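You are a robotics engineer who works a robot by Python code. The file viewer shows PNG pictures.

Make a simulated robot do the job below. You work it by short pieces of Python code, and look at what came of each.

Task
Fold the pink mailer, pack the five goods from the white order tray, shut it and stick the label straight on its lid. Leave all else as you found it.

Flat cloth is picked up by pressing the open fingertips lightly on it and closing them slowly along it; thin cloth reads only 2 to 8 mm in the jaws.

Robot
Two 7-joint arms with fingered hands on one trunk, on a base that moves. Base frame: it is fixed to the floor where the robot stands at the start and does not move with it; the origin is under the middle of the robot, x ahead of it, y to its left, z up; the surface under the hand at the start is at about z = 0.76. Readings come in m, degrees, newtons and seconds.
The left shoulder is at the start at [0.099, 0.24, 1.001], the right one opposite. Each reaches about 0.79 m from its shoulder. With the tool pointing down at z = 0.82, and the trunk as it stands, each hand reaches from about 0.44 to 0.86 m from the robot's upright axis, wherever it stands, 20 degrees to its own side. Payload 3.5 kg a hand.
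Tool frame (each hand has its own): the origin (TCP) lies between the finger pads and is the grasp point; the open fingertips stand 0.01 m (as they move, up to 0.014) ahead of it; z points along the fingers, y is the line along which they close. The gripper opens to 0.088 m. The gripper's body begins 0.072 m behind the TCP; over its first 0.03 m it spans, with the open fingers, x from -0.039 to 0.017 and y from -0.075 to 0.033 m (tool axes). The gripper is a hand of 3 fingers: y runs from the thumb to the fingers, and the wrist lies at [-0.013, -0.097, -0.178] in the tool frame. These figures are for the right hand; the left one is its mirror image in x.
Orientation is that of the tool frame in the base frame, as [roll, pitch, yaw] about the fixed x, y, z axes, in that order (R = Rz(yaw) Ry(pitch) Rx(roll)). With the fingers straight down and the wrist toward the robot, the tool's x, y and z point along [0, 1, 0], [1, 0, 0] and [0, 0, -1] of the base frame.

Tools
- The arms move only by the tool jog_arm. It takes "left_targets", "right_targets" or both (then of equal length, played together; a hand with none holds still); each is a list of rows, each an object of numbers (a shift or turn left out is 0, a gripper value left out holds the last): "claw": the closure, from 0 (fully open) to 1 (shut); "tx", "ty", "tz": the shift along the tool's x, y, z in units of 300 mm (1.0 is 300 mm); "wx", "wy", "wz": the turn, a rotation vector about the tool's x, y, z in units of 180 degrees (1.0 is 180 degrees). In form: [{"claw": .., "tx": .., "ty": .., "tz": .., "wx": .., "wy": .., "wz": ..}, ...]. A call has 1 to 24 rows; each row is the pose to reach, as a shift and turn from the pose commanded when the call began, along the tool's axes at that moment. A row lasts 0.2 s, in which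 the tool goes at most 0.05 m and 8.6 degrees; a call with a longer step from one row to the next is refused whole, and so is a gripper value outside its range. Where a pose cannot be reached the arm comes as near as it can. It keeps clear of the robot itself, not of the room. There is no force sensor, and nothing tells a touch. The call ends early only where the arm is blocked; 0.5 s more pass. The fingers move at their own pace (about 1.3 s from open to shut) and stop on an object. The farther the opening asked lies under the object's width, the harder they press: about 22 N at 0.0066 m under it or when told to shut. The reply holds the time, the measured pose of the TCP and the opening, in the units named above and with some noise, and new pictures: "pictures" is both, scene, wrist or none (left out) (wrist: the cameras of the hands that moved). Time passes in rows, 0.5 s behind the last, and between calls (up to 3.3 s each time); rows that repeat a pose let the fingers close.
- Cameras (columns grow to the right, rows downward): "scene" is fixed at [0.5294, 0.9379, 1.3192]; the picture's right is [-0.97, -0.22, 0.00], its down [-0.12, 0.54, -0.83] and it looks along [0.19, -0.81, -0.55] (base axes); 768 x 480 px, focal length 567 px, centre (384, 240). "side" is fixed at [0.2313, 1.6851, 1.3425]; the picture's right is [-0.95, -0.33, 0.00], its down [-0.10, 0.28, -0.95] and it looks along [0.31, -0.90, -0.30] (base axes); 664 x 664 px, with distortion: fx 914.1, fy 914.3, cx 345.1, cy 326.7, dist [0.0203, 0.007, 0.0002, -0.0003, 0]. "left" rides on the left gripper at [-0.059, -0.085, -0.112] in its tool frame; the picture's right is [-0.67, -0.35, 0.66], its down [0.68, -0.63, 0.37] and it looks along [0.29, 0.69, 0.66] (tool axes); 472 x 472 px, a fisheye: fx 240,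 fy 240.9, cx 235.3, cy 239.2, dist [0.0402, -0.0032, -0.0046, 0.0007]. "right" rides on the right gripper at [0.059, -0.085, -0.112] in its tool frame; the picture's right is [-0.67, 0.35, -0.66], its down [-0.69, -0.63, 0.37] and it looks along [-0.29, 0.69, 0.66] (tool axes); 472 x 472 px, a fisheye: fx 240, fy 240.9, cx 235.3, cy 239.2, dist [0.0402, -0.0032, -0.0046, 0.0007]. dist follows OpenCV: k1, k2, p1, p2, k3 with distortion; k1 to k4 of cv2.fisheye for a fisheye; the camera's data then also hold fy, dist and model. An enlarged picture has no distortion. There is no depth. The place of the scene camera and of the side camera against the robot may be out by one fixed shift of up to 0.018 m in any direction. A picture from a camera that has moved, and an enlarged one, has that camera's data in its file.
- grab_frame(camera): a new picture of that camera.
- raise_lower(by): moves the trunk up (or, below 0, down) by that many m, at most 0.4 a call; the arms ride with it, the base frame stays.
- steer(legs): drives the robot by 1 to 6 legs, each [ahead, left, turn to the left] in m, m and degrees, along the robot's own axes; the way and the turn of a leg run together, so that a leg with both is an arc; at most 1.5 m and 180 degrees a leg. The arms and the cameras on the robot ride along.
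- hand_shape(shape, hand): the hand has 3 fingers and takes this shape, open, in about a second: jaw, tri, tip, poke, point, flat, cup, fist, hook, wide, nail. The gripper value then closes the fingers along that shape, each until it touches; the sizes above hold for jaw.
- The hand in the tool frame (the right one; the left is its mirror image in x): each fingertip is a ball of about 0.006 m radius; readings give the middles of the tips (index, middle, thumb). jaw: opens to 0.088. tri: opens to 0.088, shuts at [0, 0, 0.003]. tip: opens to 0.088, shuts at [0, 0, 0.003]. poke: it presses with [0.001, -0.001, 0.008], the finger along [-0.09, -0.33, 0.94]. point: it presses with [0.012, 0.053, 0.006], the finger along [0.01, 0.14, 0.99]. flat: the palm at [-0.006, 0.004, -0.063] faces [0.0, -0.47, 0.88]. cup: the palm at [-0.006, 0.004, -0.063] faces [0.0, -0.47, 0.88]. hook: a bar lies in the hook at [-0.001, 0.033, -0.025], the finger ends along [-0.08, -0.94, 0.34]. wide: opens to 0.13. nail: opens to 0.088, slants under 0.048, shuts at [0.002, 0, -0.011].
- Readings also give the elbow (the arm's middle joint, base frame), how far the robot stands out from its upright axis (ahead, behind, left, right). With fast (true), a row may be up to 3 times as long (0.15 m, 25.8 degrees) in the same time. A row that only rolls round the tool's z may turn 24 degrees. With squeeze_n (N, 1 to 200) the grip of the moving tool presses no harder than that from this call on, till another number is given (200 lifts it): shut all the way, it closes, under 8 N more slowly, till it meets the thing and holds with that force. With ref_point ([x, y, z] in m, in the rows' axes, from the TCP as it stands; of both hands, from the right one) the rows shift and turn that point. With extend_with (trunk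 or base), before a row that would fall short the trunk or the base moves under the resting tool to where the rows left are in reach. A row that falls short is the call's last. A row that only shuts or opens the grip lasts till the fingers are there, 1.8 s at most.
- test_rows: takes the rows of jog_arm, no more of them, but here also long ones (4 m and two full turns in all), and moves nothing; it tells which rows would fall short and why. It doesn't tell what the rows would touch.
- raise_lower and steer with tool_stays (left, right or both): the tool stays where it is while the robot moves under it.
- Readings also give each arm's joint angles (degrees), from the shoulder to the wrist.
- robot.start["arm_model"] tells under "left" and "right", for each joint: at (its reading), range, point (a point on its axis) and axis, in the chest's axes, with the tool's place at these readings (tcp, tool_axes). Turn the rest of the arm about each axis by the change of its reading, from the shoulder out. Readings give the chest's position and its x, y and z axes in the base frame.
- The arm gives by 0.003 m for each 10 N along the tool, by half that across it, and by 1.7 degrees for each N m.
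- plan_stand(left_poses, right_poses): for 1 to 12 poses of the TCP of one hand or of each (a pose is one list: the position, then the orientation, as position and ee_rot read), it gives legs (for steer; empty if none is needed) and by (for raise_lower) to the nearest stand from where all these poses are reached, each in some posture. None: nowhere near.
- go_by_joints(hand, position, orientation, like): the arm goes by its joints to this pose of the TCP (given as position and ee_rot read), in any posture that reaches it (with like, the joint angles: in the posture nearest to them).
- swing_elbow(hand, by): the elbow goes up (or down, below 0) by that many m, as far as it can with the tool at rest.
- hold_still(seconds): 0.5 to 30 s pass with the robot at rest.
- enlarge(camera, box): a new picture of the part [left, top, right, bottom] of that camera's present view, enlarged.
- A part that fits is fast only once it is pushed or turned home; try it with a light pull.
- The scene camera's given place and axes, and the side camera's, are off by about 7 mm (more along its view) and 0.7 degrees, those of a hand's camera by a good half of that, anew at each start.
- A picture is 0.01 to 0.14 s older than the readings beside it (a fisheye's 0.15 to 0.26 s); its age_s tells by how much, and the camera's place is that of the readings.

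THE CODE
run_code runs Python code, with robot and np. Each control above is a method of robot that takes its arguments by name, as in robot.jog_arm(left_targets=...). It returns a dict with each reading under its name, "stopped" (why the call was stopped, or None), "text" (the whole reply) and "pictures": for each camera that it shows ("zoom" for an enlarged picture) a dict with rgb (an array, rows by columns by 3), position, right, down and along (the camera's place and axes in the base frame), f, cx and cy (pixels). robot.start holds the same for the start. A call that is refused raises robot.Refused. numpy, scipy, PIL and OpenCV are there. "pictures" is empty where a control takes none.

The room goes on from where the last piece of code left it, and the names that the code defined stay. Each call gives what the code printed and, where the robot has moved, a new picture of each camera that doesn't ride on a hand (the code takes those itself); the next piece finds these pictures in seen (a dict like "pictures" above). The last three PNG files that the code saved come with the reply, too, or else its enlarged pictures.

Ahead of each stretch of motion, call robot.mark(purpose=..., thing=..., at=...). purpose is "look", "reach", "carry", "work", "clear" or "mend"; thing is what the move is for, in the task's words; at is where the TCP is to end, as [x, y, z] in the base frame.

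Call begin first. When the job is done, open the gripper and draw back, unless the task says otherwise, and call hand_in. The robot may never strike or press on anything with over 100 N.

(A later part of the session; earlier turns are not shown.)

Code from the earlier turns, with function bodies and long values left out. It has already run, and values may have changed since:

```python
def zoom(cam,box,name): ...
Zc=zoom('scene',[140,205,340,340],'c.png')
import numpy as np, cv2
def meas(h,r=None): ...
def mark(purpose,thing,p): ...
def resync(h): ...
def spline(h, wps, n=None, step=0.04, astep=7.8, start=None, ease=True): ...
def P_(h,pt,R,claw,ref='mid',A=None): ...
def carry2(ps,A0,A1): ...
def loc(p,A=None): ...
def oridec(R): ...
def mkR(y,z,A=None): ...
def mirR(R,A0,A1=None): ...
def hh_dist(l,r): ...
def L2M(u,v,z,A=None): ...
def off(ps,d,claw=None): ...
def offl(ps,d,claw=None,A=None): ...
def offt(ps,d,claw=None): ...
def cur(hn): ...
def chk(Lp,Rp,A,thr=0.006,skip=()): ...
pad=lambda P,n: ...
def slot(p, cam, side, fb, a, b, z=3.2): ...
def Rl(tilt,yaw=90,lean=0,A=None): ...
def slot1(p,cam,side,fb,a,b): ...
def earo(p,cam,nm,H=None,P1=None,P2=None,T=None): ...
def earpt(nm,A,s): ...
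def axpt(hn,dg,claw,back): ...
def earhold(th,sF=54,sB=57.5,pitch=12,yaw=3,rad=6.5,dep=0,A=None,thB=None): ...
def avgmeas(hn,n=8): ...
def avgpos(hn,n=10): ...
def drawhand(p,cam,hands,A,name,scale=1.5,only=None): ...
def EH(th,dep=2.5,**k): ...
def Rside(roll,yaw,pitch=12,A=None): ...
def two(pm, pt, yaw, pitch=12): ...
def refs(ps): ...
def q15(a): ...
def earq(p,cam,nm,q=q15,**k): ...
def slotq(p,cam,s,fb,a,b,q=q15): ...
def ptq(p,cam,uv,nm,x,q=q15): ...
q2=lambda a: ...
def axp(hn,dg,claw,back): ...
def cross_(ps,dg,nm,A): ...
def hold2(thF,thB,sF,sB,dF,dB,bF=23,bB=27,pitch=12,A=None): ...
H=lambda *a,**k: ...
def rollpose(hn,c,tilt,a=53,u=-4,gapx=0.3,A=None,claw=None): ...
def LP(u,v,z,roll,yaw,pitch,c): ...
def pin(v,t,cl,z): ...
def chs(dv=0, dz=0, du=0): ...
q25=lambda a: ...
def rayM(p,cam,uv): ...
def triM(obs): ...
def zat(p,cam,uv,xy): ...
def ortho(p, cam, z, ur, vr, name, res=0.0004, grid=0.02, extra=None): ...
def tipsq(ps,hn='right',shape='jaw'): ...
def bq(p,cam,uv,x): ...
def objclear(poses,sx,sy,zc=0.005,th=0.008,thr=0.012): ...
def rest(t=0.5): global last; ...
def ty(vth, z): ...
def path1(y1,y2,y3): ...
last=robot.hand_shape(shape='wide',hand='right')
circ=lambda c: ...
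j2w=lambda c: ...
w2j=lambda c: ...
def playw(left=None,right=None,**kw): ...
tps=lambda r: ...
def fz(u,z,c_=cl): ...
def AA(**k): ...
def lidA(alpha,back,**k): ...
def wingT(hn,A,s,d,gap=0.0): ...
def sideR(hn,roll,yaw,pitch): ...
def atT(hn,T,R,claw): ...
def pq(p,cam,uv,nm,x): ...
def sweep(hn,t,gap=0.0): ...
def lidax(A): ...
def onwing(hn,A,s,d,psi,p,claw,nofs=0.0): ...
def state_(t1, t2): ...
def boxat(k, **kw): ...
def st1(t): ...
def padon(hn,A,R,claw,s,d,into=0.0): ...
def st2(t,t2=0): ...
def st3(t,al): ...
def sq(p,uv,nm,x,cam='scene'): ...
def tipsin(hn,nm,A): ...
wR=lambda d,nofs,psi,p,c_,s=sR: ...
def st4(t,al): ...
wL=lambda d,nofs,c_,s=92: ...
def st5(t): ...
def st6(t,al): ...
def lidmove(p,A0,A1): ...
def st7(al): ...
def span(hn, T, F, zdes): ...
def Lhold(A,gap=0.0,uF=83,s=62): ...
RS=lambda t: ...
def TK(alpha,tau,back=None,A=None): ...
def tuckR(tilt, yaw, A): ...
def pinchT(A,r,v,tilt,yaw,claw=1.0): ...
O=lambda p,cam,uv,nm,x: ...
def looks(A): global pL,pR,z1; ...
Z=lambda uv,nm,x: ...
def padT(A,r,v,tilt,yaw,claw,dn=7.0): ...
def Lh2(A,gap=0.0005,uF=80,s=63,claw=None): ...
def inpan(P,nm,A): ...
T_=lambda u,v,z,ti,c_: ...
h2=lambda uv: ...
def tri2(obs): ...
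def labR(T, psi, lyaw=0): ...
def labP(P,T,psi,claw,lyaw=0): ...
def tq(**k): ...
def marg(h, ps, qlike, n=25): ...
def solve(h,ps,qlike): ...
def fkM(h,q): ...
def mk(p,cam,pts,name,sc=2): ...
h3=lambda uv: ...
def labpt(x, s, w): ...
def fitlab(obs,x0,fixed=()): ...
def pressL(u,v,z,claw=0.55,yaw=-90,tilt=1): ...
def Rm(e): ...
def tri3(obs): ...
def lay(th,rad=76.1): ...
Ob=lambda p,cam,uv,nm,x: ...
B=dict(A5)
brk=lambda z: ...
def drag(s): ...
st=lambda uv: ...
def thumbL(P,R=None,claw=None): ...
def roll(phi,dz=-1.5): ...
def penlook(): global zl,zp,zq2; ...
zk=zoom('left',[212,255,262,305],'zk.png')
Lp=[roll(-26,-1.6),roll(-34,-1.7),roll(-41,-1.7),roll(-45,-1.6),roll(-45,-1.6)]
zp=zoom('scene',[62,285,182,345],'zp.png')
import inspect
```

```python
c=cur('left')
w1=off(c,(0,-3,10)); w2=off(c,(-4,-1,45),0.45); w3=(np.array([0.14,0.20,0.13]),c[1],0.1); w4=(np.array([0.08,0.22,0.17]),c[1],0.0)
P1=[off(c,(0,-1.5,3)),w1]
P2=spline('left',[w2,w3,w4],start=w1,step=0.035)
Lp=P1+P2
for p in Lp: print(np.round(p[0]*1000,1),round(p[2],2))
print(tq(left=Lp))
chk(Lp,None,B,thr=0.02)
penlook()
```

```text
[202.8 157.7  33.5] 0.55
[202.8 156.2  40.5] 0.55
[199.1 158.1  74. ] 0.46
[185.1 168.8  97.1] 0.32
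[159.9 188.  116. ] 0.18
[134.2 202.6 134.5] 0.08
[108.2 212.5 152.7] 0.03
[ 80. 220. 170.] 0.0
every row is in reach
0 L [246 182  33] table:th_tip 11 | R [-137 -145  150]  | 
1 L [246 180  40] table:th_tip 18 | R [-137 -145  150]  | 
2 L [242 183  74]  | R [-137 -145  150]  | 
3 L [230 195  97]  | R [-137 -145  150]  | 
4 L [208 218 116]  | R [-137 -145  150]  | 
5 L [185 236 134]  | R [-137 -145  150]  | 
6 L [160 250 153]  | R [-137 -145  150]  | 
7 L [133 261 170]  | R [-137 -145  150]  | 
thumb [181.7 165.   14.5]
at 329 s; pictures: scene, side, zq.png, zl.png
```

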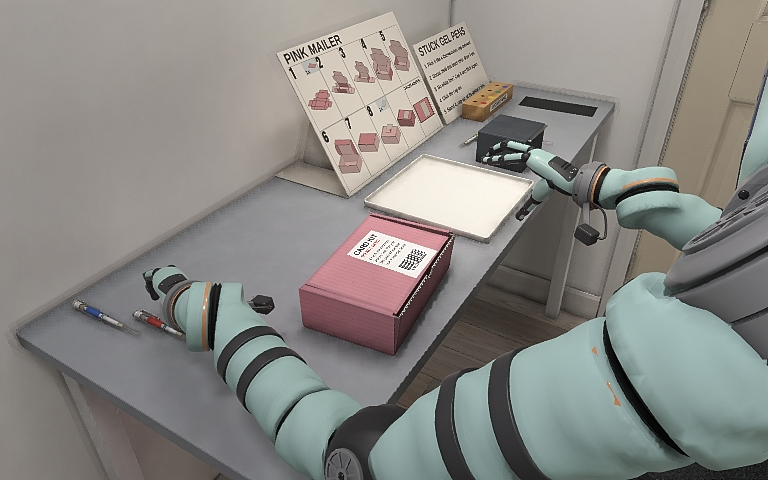

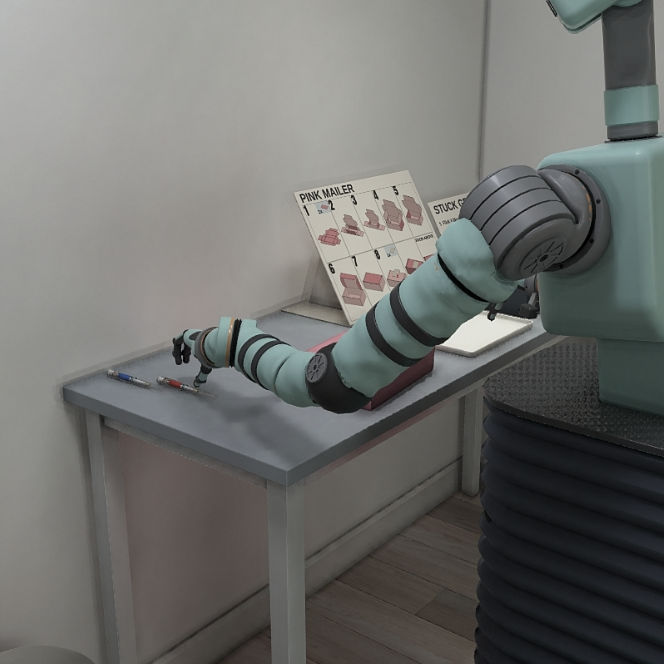

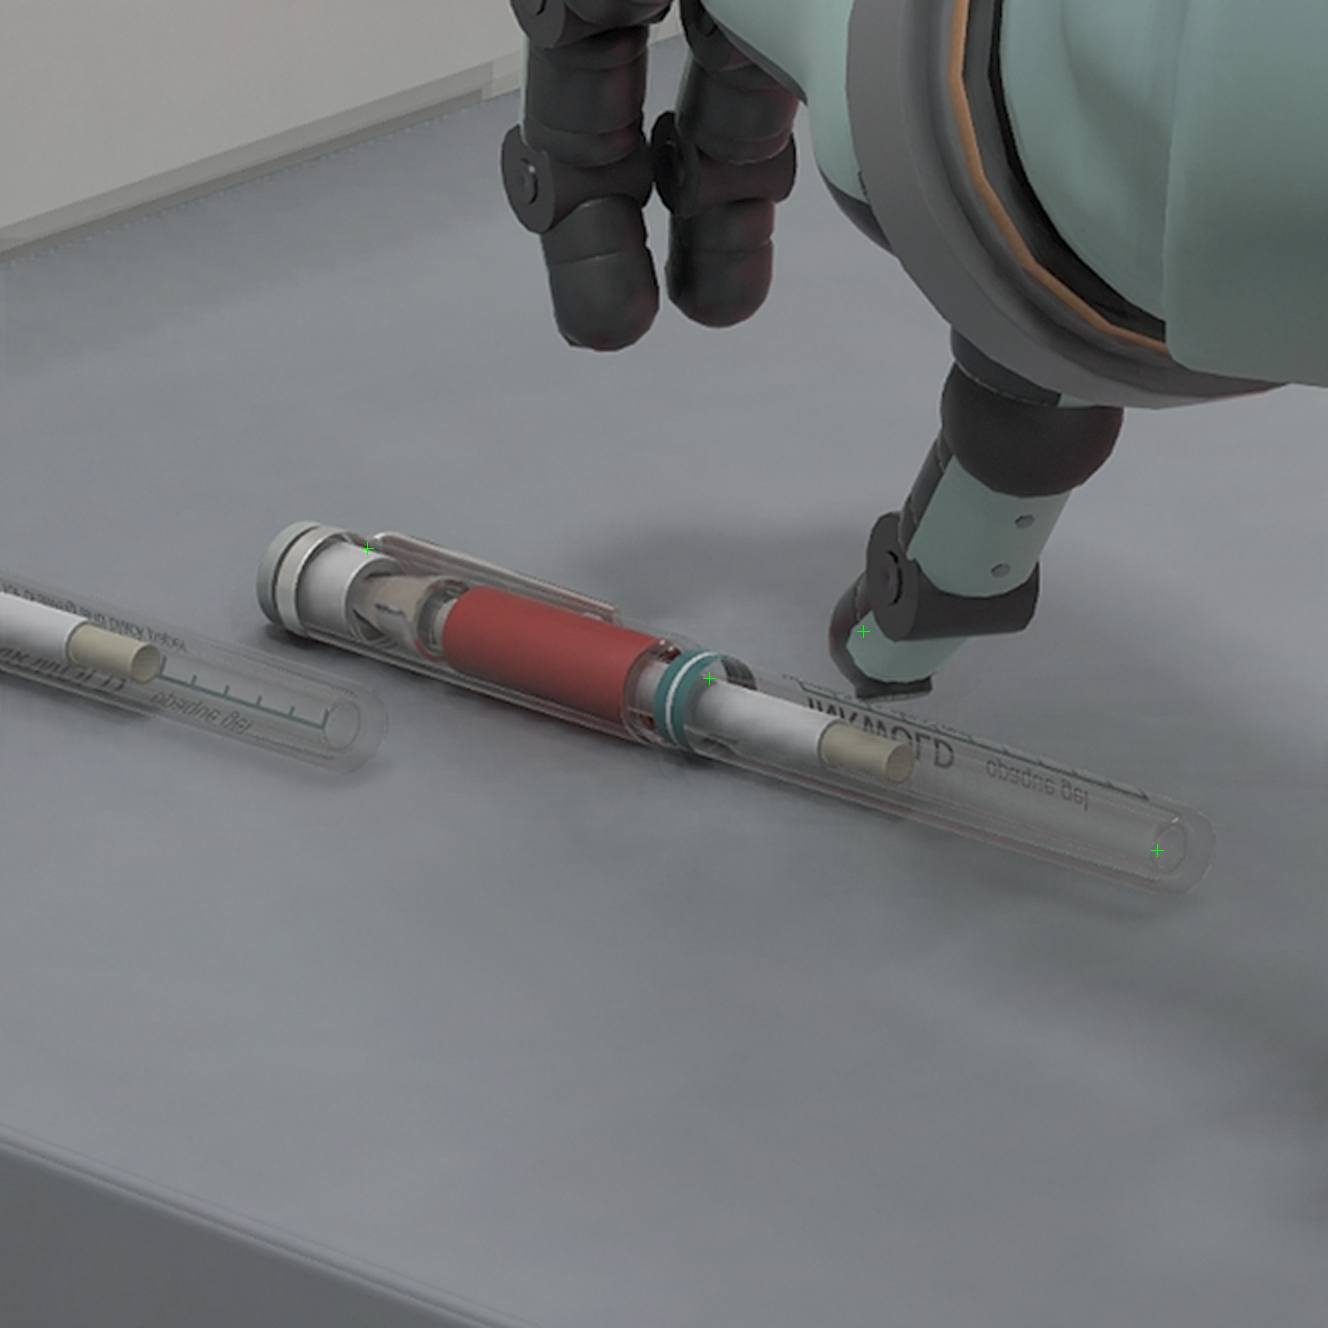

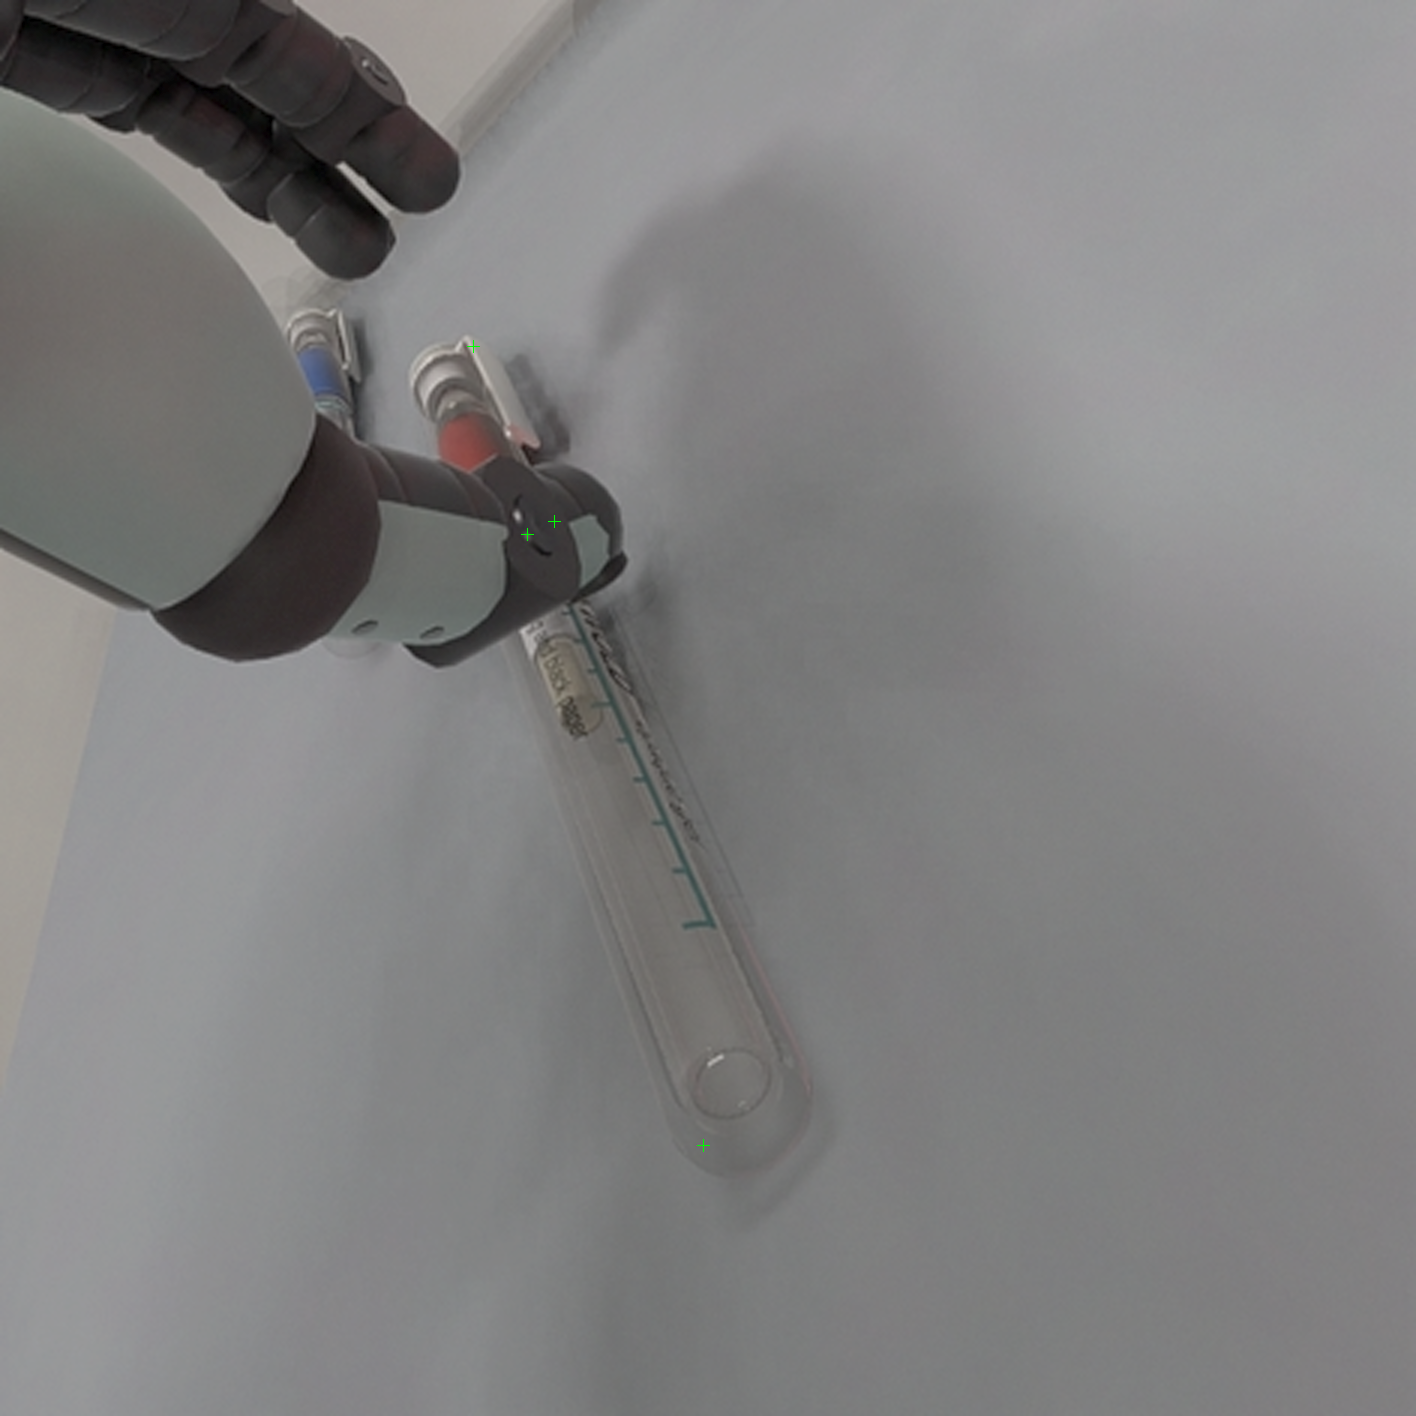

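```python
mark('clear','red pen',Lp[-1][0])
r=playw(left=Lp)
print(r['stopped']); print(meas('left')[0], last['left_gripper_width'], last['left_elbow'])
z1=zoom('scene',[62,285,182,345],'z1.png')
z2=zoom('scene',[280,190,480,365],'z2.png')
z3=zoom('side',[95,355,225,415],'z3.png')
```

```text
left p [ 78.4 220.3 170.3] dev [-1.6  0.3  0.3] rot dev 0.1 w 0.0785 q [27.8, 33.3, -8.3, 110.9, 38.1, -62.4, 35.3] elb [-0.33  0.38  0.15] 
    tips [[118.9, 206.6, 194.5], [123.1, 219.4, 194.0], [37.5, 229.8, 142.5]]
right p [-126.9 -217.7  148.5] dev [ 3.1  2.3 -1.5] rot dev 0.1 w 0.0872 q [-20.5, 6.8, -20.3, 143.8, -30.9, -42.9, 46.9] elb [-0.59 -0.27  0.1 ] 
    tips [[-91.3, -217.3, 184.0], [-93.3, -232.6, 182.9], [-158.9, -213.3, 110.8]]
None
[0.078 0.22  0.17 ] 0.0785 [0.5393, 0.7923, 0.9098]
at 332 s; pictures: scene, side, z1.png, z2.png, z3.png
```

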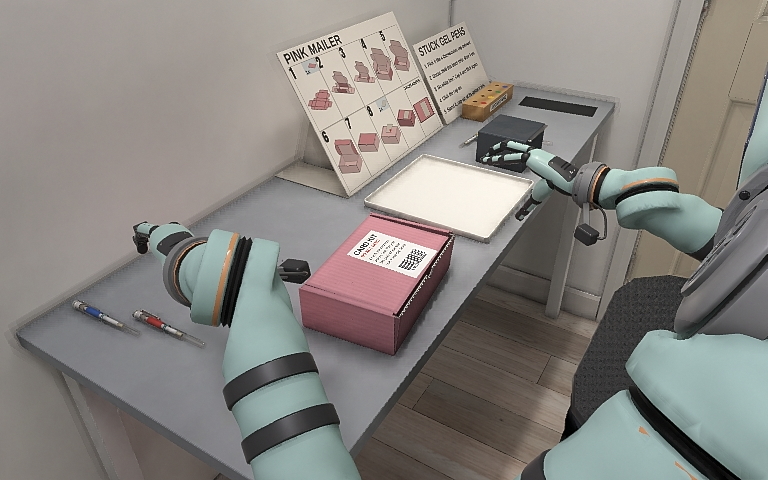

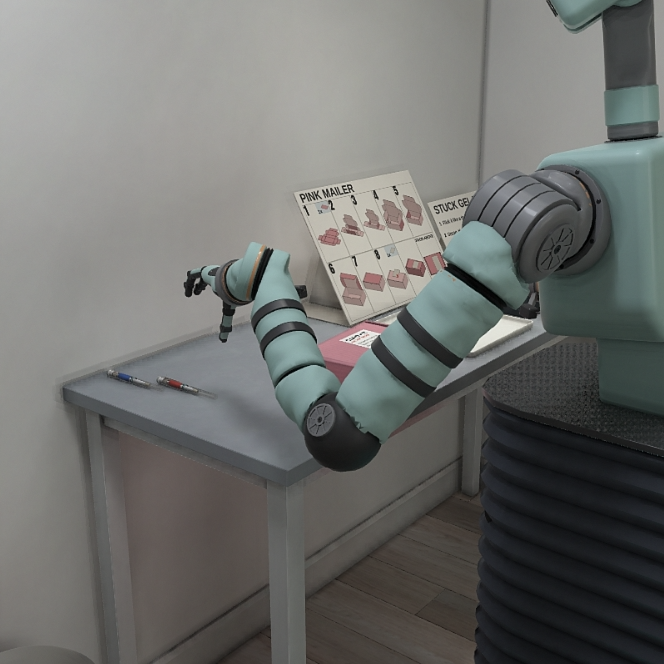

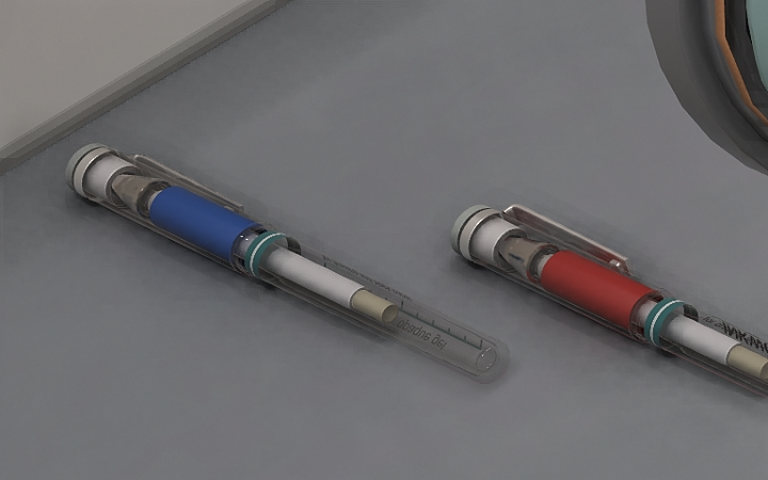

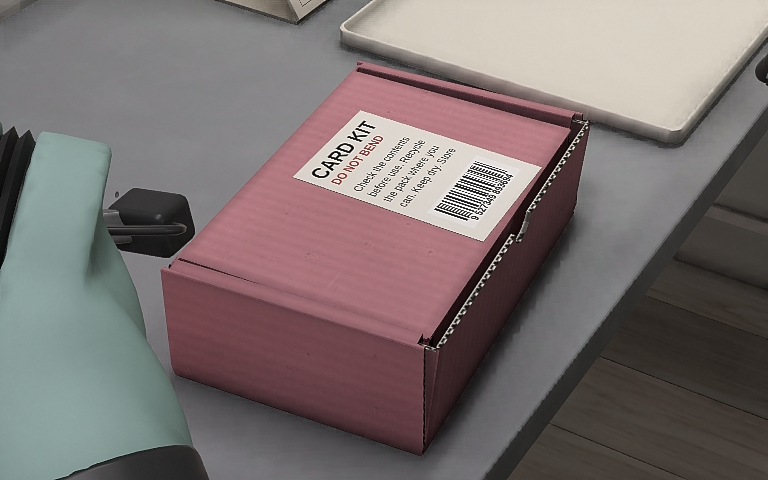

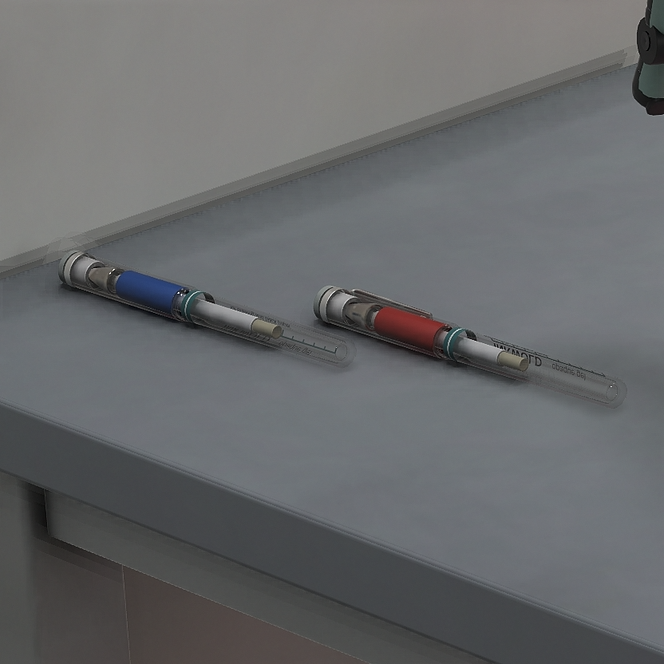

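```python
from PIL import Image
s0=robot.start['pictures']['scene']['rgb']; s1=robot.grab_frame(camera='scene')['pictures']['scene']['rgb']
im=np.vstack([s0,s1]); Image.fromarray(im).resize((768*3//2,960*3//2),Image.LANCZOS).save('cmp.png')
a=s0[285:360,62:220]; b=s1[285:360,62:220]
Image.fromarray(np.vstack([a,b])).resize((158*7,150*7),Image.LANCZOS).save('cmp2.png')
Image.fromarray(Zc['rgb'] if isinstance(Zc,dict) else Zc).save('zc.png')
```

```text
at 334 s; pictures: cmp.png, cmp2.png, zc.png
```

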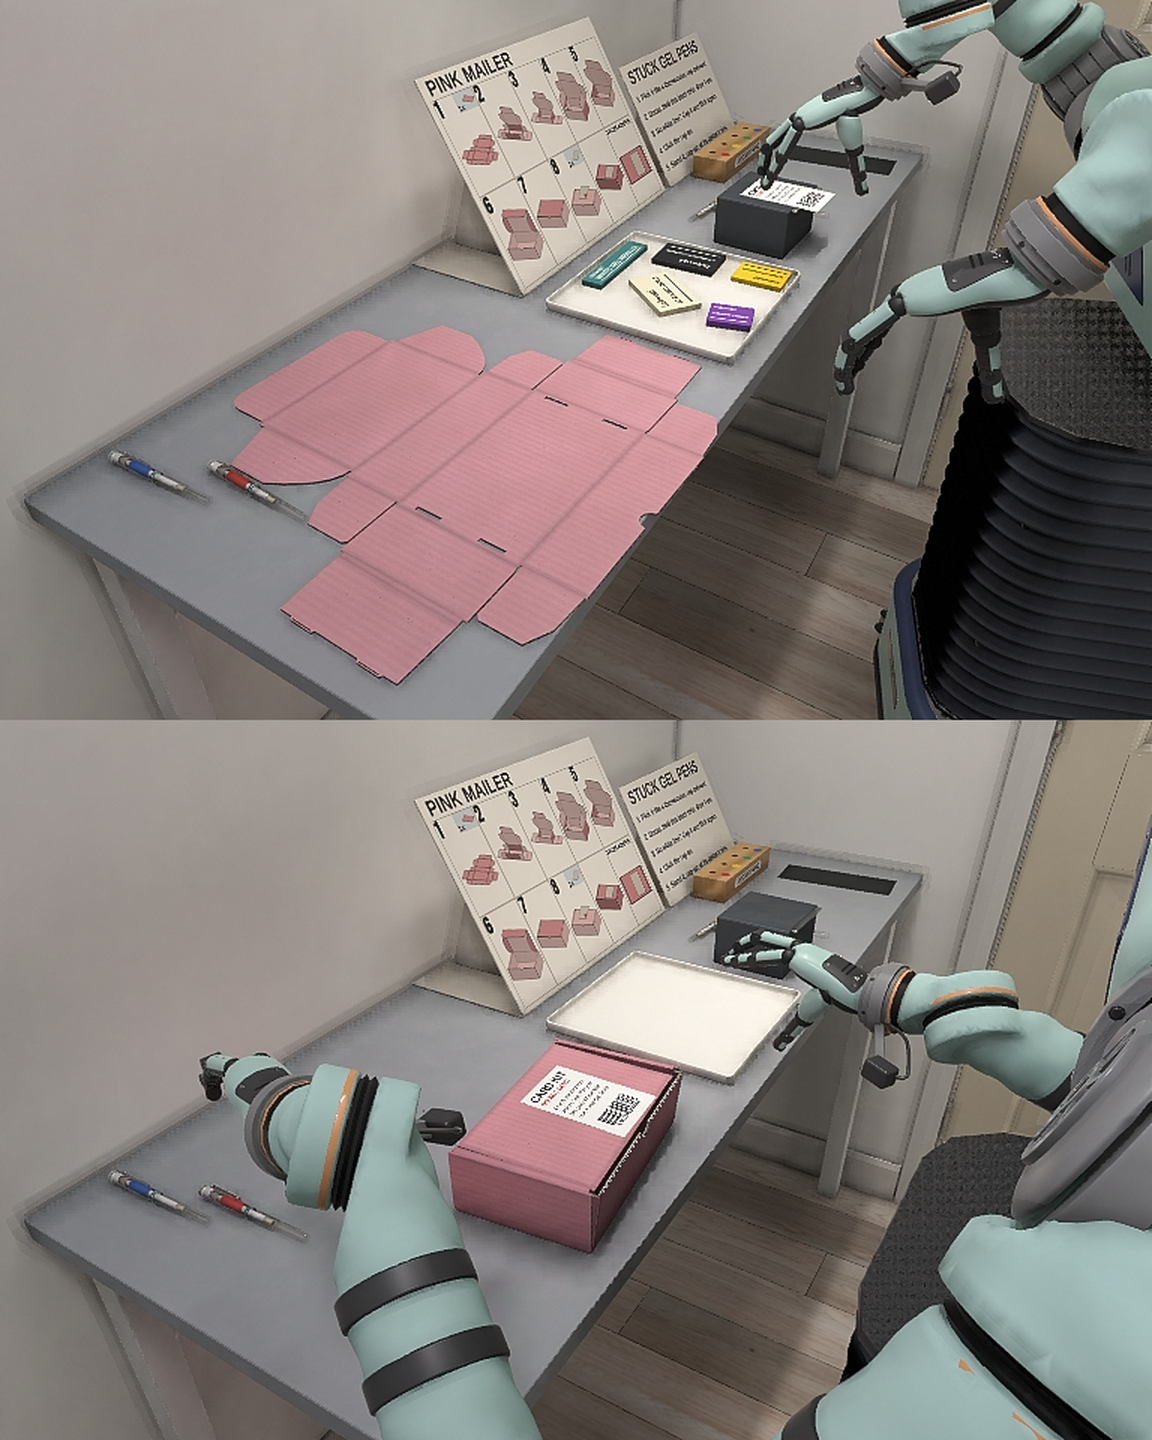

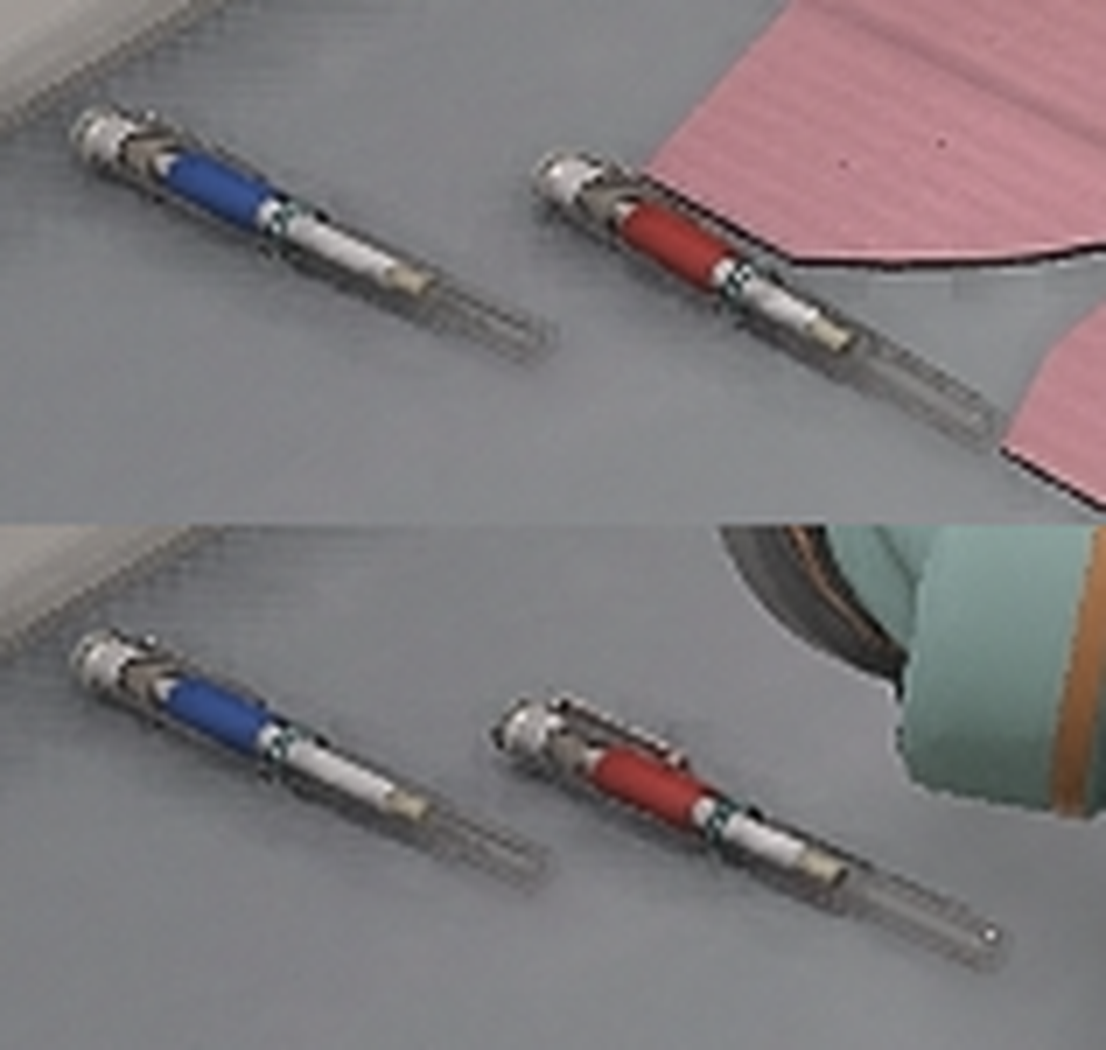

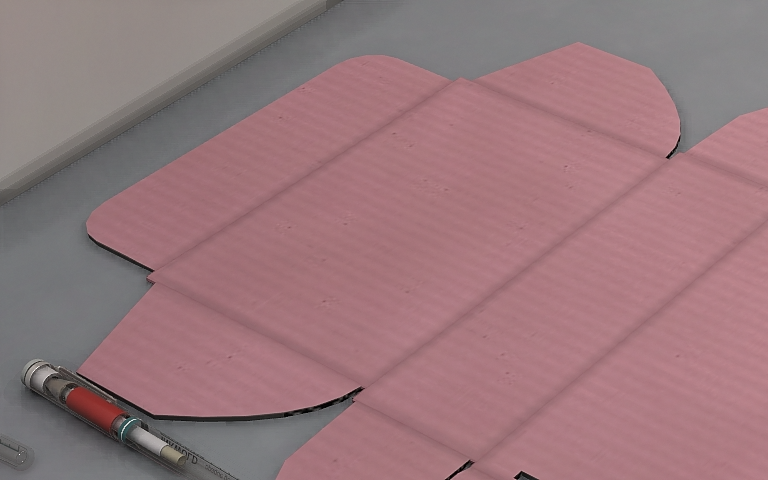

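```python
print({k:(v if k!='rgb' else v.shape) for k,v in Zc.items()})
S=robot.start['pictures']['scene']; print({k:(v if k!='rgb' else v.shape) for k,v in S.items()})
def pr(p,P):
    d=np.array(P)-np.array(p['position']); z=d@np.array(p['along'])
    return np.array([p['cx']+p['f']*(d@np.array(p['right']))/z, p['cy']+p['f']*(d@np.array(p['down']))/z])
def ry(p,x,y):
    return np.array(p['along'])+np.array(p['right'])*(x-p['cx'])/p['f']+np.array(p['down'])*(y-p['cy'])/p['f']
for xy in [(0,0),(768,480),(0,240),(384,0)]:
    print(xy, pr(S,np.array(S['position'])+ry(Zc,*xy)))
Zn=robot.enlarge(camera='scene',box=[122,295,218,355])['pictures']['zoom']
# warp both into the same virtual view
import cv2
def warp(src,dst):
    pts=np.float32([[0,0],[768,0],[768,480],[0,480]])
    q=np.float32([pr(src,np.array(src['position'])+ry(dst,*xy)) for xy in pts])
    H=cv2.getPerspectiveTransform(pts*2,q)
    return cv2.warpPerspective(src['rgb'],H,(1536,960),flags=cv2.INTER_CUBIC|cv2.WARP_INVERSE_MAP)
A0=warp(Zc,Zn); A1=warp(Zn,Zn)
Image.fromarray(np.vstack([A0[150:850,100:1450],A1[150:850,100:1450]])).save('cmp3.png')
```

```text
{'position': array([0.529, 0.938, 1.319]), 'right': array([-0.975, -0.225,  0.   ]), 'down': array([-0.124,  0.54 , -0.833]), 'along': array([ 0.187, -0.811, -0.554]), 'f': 2014.5, 'cx': 896.0, 'cy': 124.4, 'age_s': 0.105, 'rgb': (480, 768, 3)}
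{'position': array([0.529, 0.938, 1.319]), 'right': array([-0.975, -0.225,  0.   ]), 'down': array([-0.124,  0.54 , -0.833]), 'along': array([ 0.187, -0.811, -0.554]), 'f': 566.6, 'cx': 384.0, 'cy': 240.0, 'age_s': 0.105, 'rgb': (480, 768, 3)}
(0, 0) [131.934 205.003]
(768, 480) [347.969 340.013]
(0, 240) [131.931 272.511]
(384, 0) [239.953 204.999]
at 336 s; pictures: cmp3.png
```

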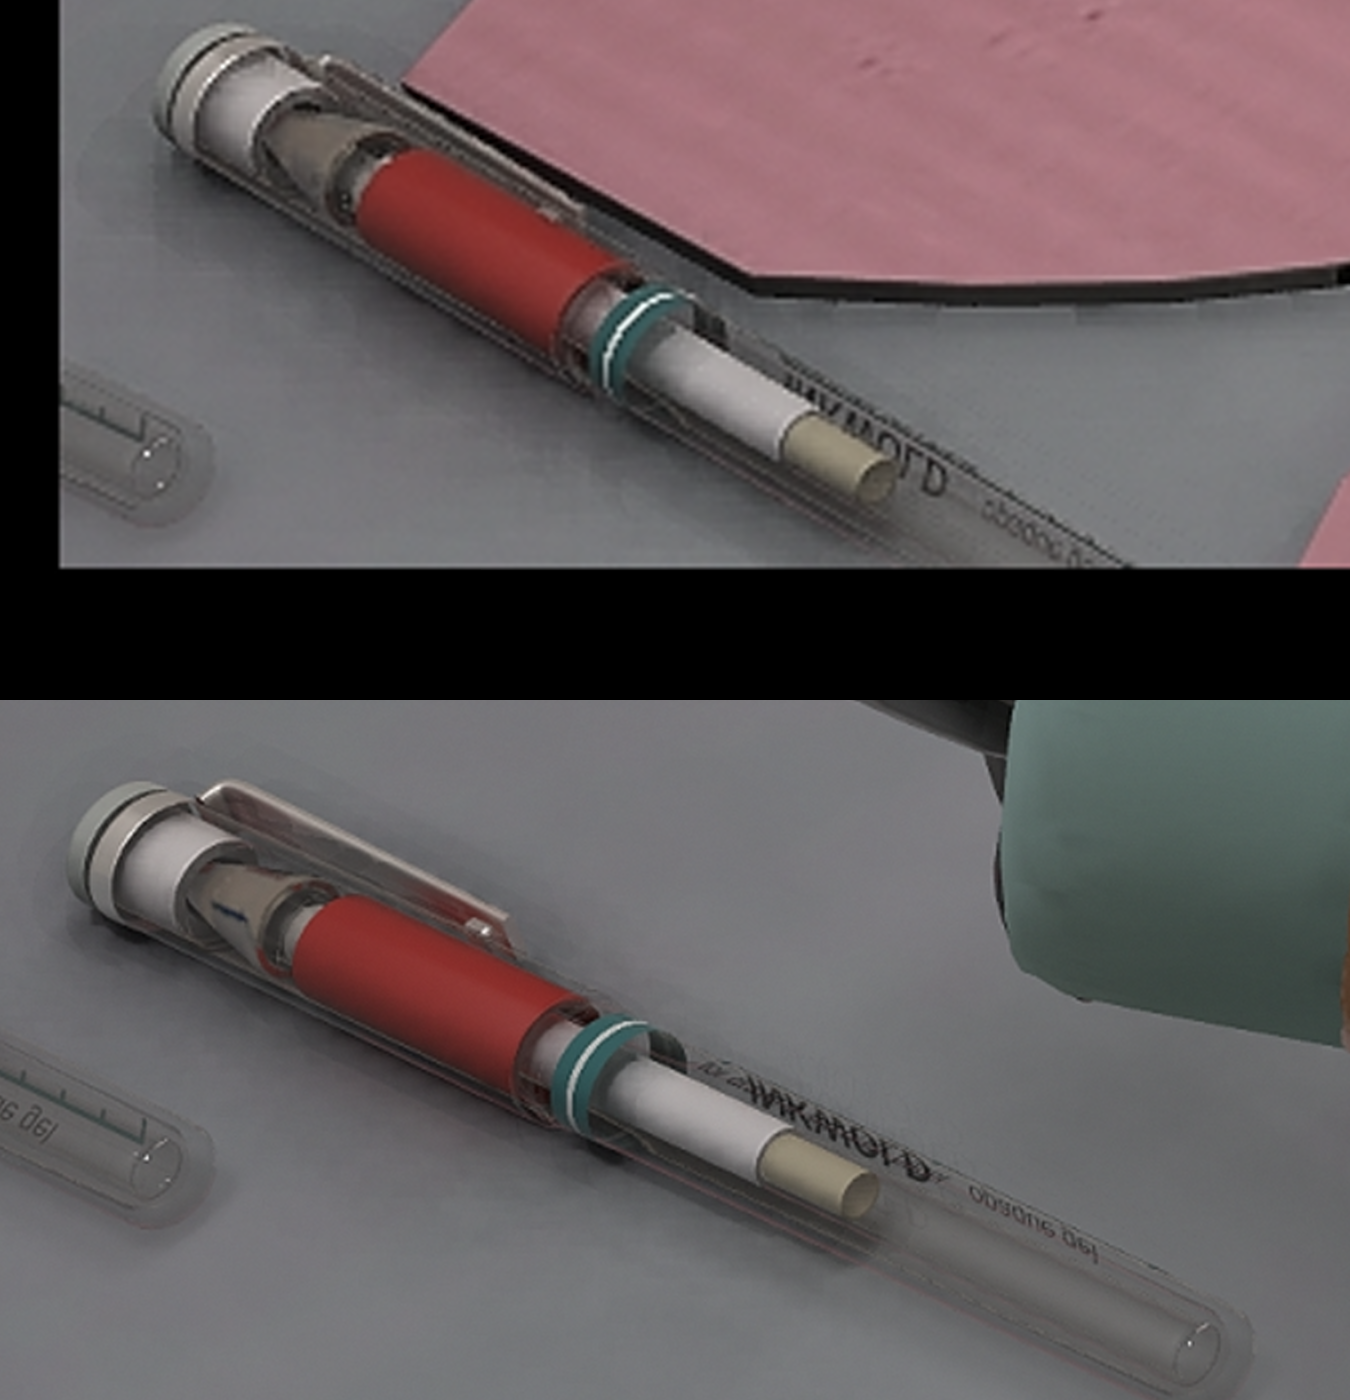

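```python
def strip(A,p0,p1,L=(-520,760),W=130,sc=1.0):
    p0=np.array(p0,float); d=np.array(p1,float)-p0; d/=np.linalg.norm(d); n=np.array([d[1],-d[0]])
    s=np.arange(L[0],L[1],1/sc); t=np.arange(W,-W,-1/sc)
    X=p0[0]+s[None]*d[0]+t[:,None]*n[0]; Y=p0[1]+s[None]*d[1]+t[:,None]*n[1]
    return cv2.remap(A,X.astype(np.float32),Y.astype(np.float32),cv2.INTER_CUBIC)
o=np.array([100,150]); o1=np.array([100,150-700])
ax0=(np.array([645,345])+o,np.array([875,480])+o); ax1=(np.array([602,1075])+o1,np.array([859,1196])+o1)
def grid(im,W,sc):
    im=np.clip((im.astype(float)-30)*1.7,0,255).astype(np.uint8).copy()
    for t in range(-120,121,20):
        y=int((W-t)*sc)
        if 0<=y<im.shape[0]:
            for x in range(0,im.shape[1],150): cv2.line(im,(x,y),(x+8,y),(0,255,0) if t else (255,255,0),1)
            cv2.putText(im,str(t),(10,y+4),0,0.4,(255,255,0),1)
    return im
a=grid(strip(A0,*ax0,L=(0,620),sc=2.4),130,2.4); b=grid(strip(A1,*ax1,L=(0,620),sc=2.4),130,2.4)
Image.fromarray(np.vstack([a,b])).save('st1.png')
a=grid(strip(A0,*ax0,L=(-580,60),sc=2.4),130,2.4); b=grid(strip(A1,*ax1,L=(-580,60),sc=2.4),130,2.4)
Image.fromarray(np.vstack([a,b])).save('st2.png')
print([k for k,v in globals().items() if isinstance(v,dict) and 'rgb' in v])
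```

```text
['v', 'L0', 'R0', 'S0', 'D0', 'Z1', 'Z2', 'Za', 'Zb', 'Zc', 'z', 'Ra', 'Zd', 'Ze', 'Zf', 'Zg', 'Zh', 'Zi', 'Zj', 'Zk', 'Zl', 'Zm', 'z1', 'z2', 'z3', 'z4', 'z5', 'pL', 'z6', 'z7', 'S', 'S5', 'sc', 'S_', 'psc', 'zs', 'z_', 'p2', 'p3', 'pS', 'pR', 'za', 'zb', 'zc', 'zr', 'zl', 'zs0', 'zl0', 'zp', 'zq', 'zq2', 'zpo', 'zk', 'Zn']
at 336 s; pictures: st1.png, st2.png
```

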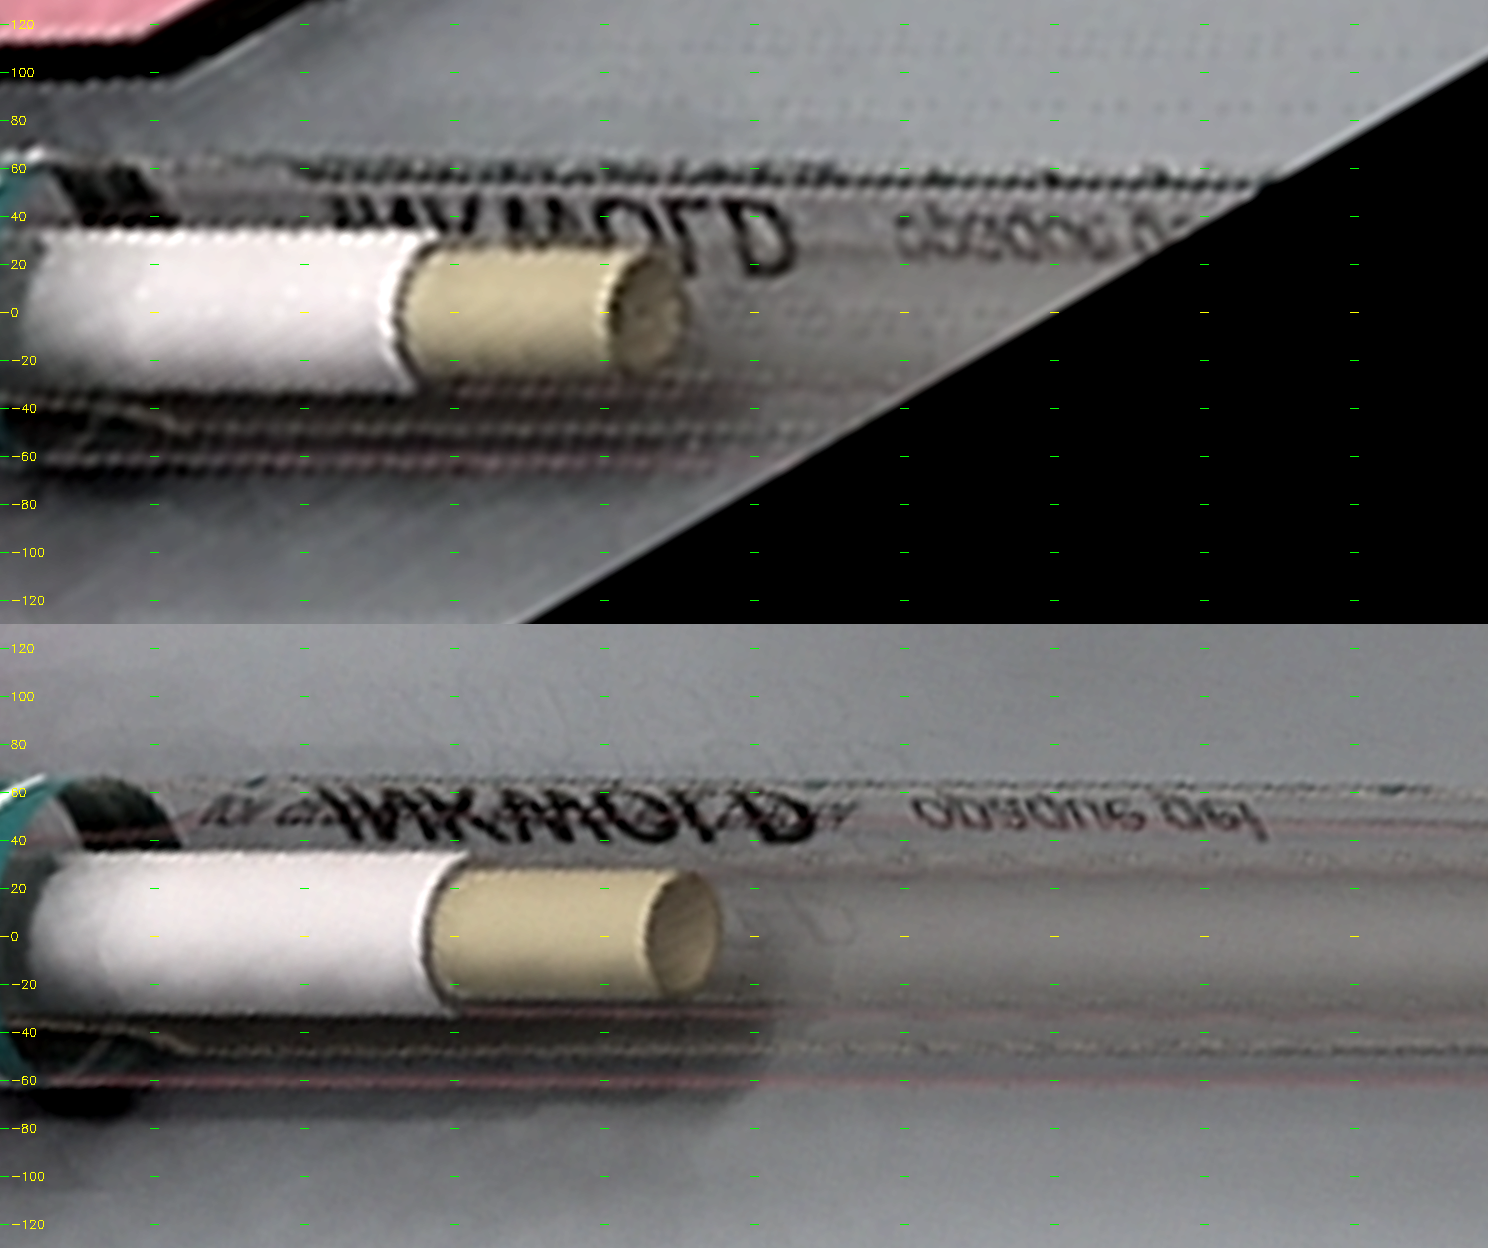

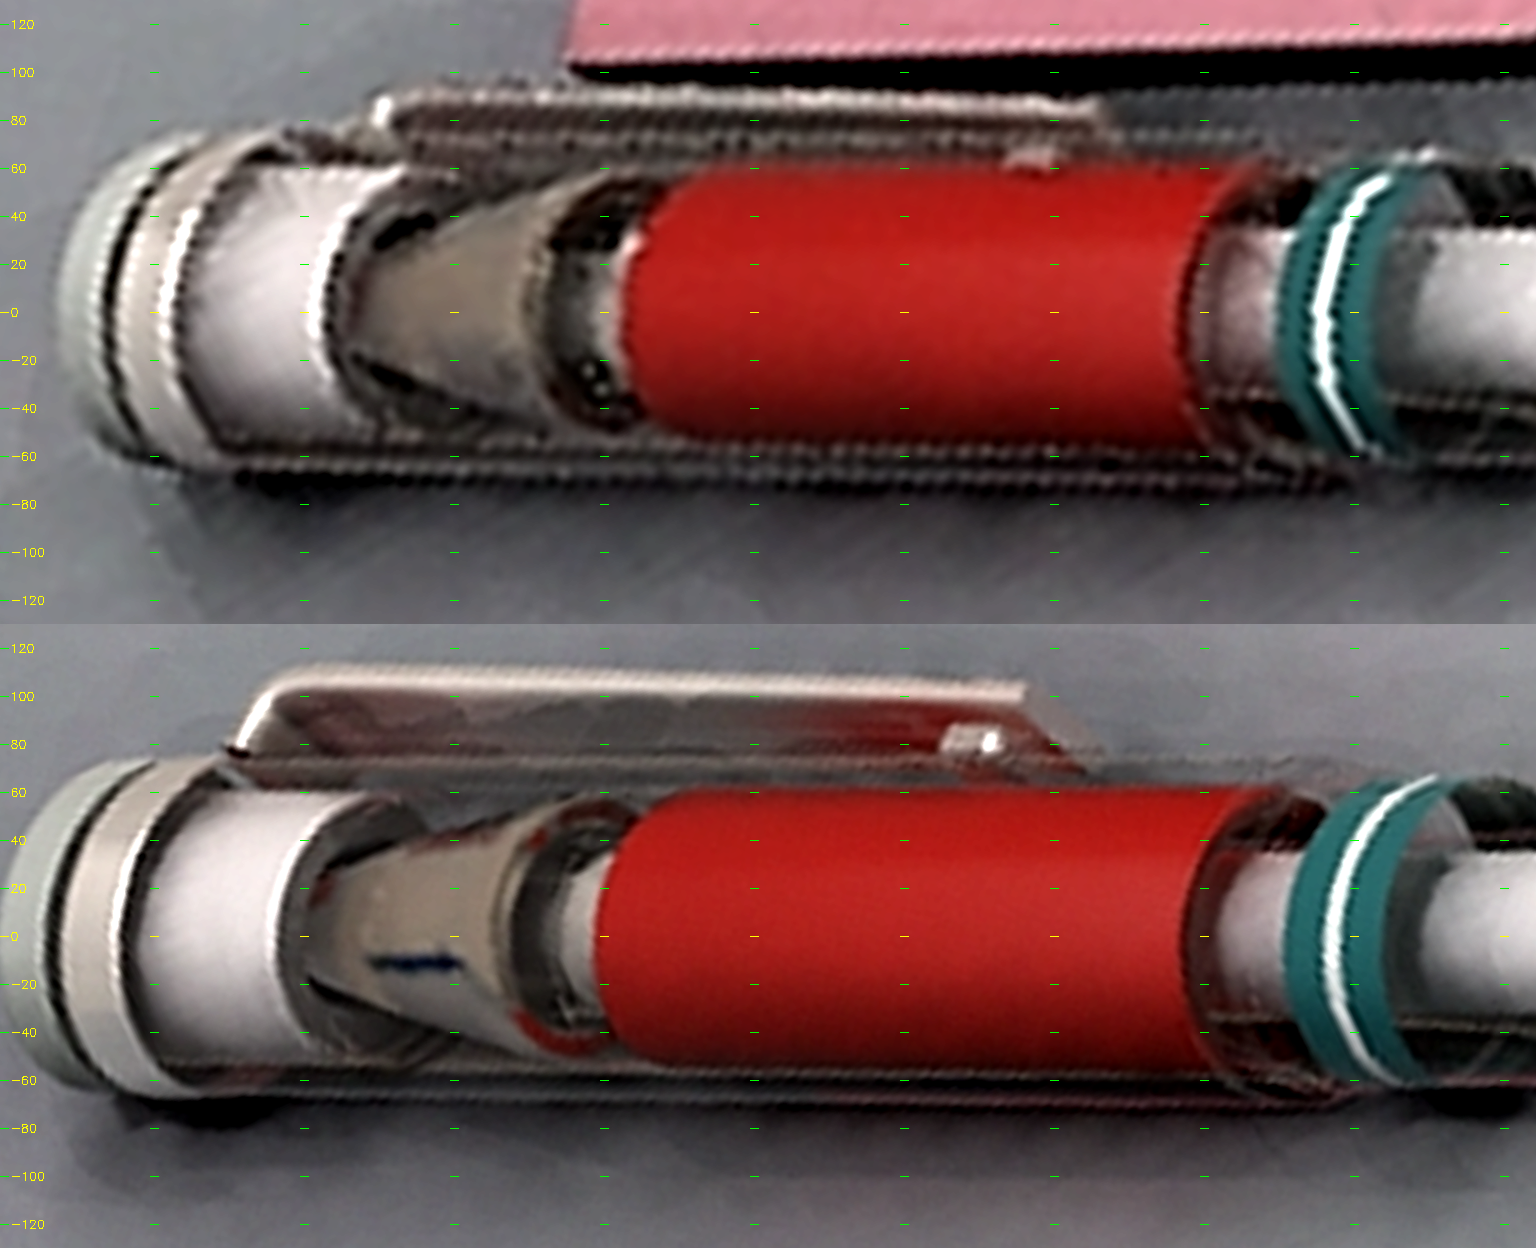

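Request:
hand_in()

```text
Handed in.
```

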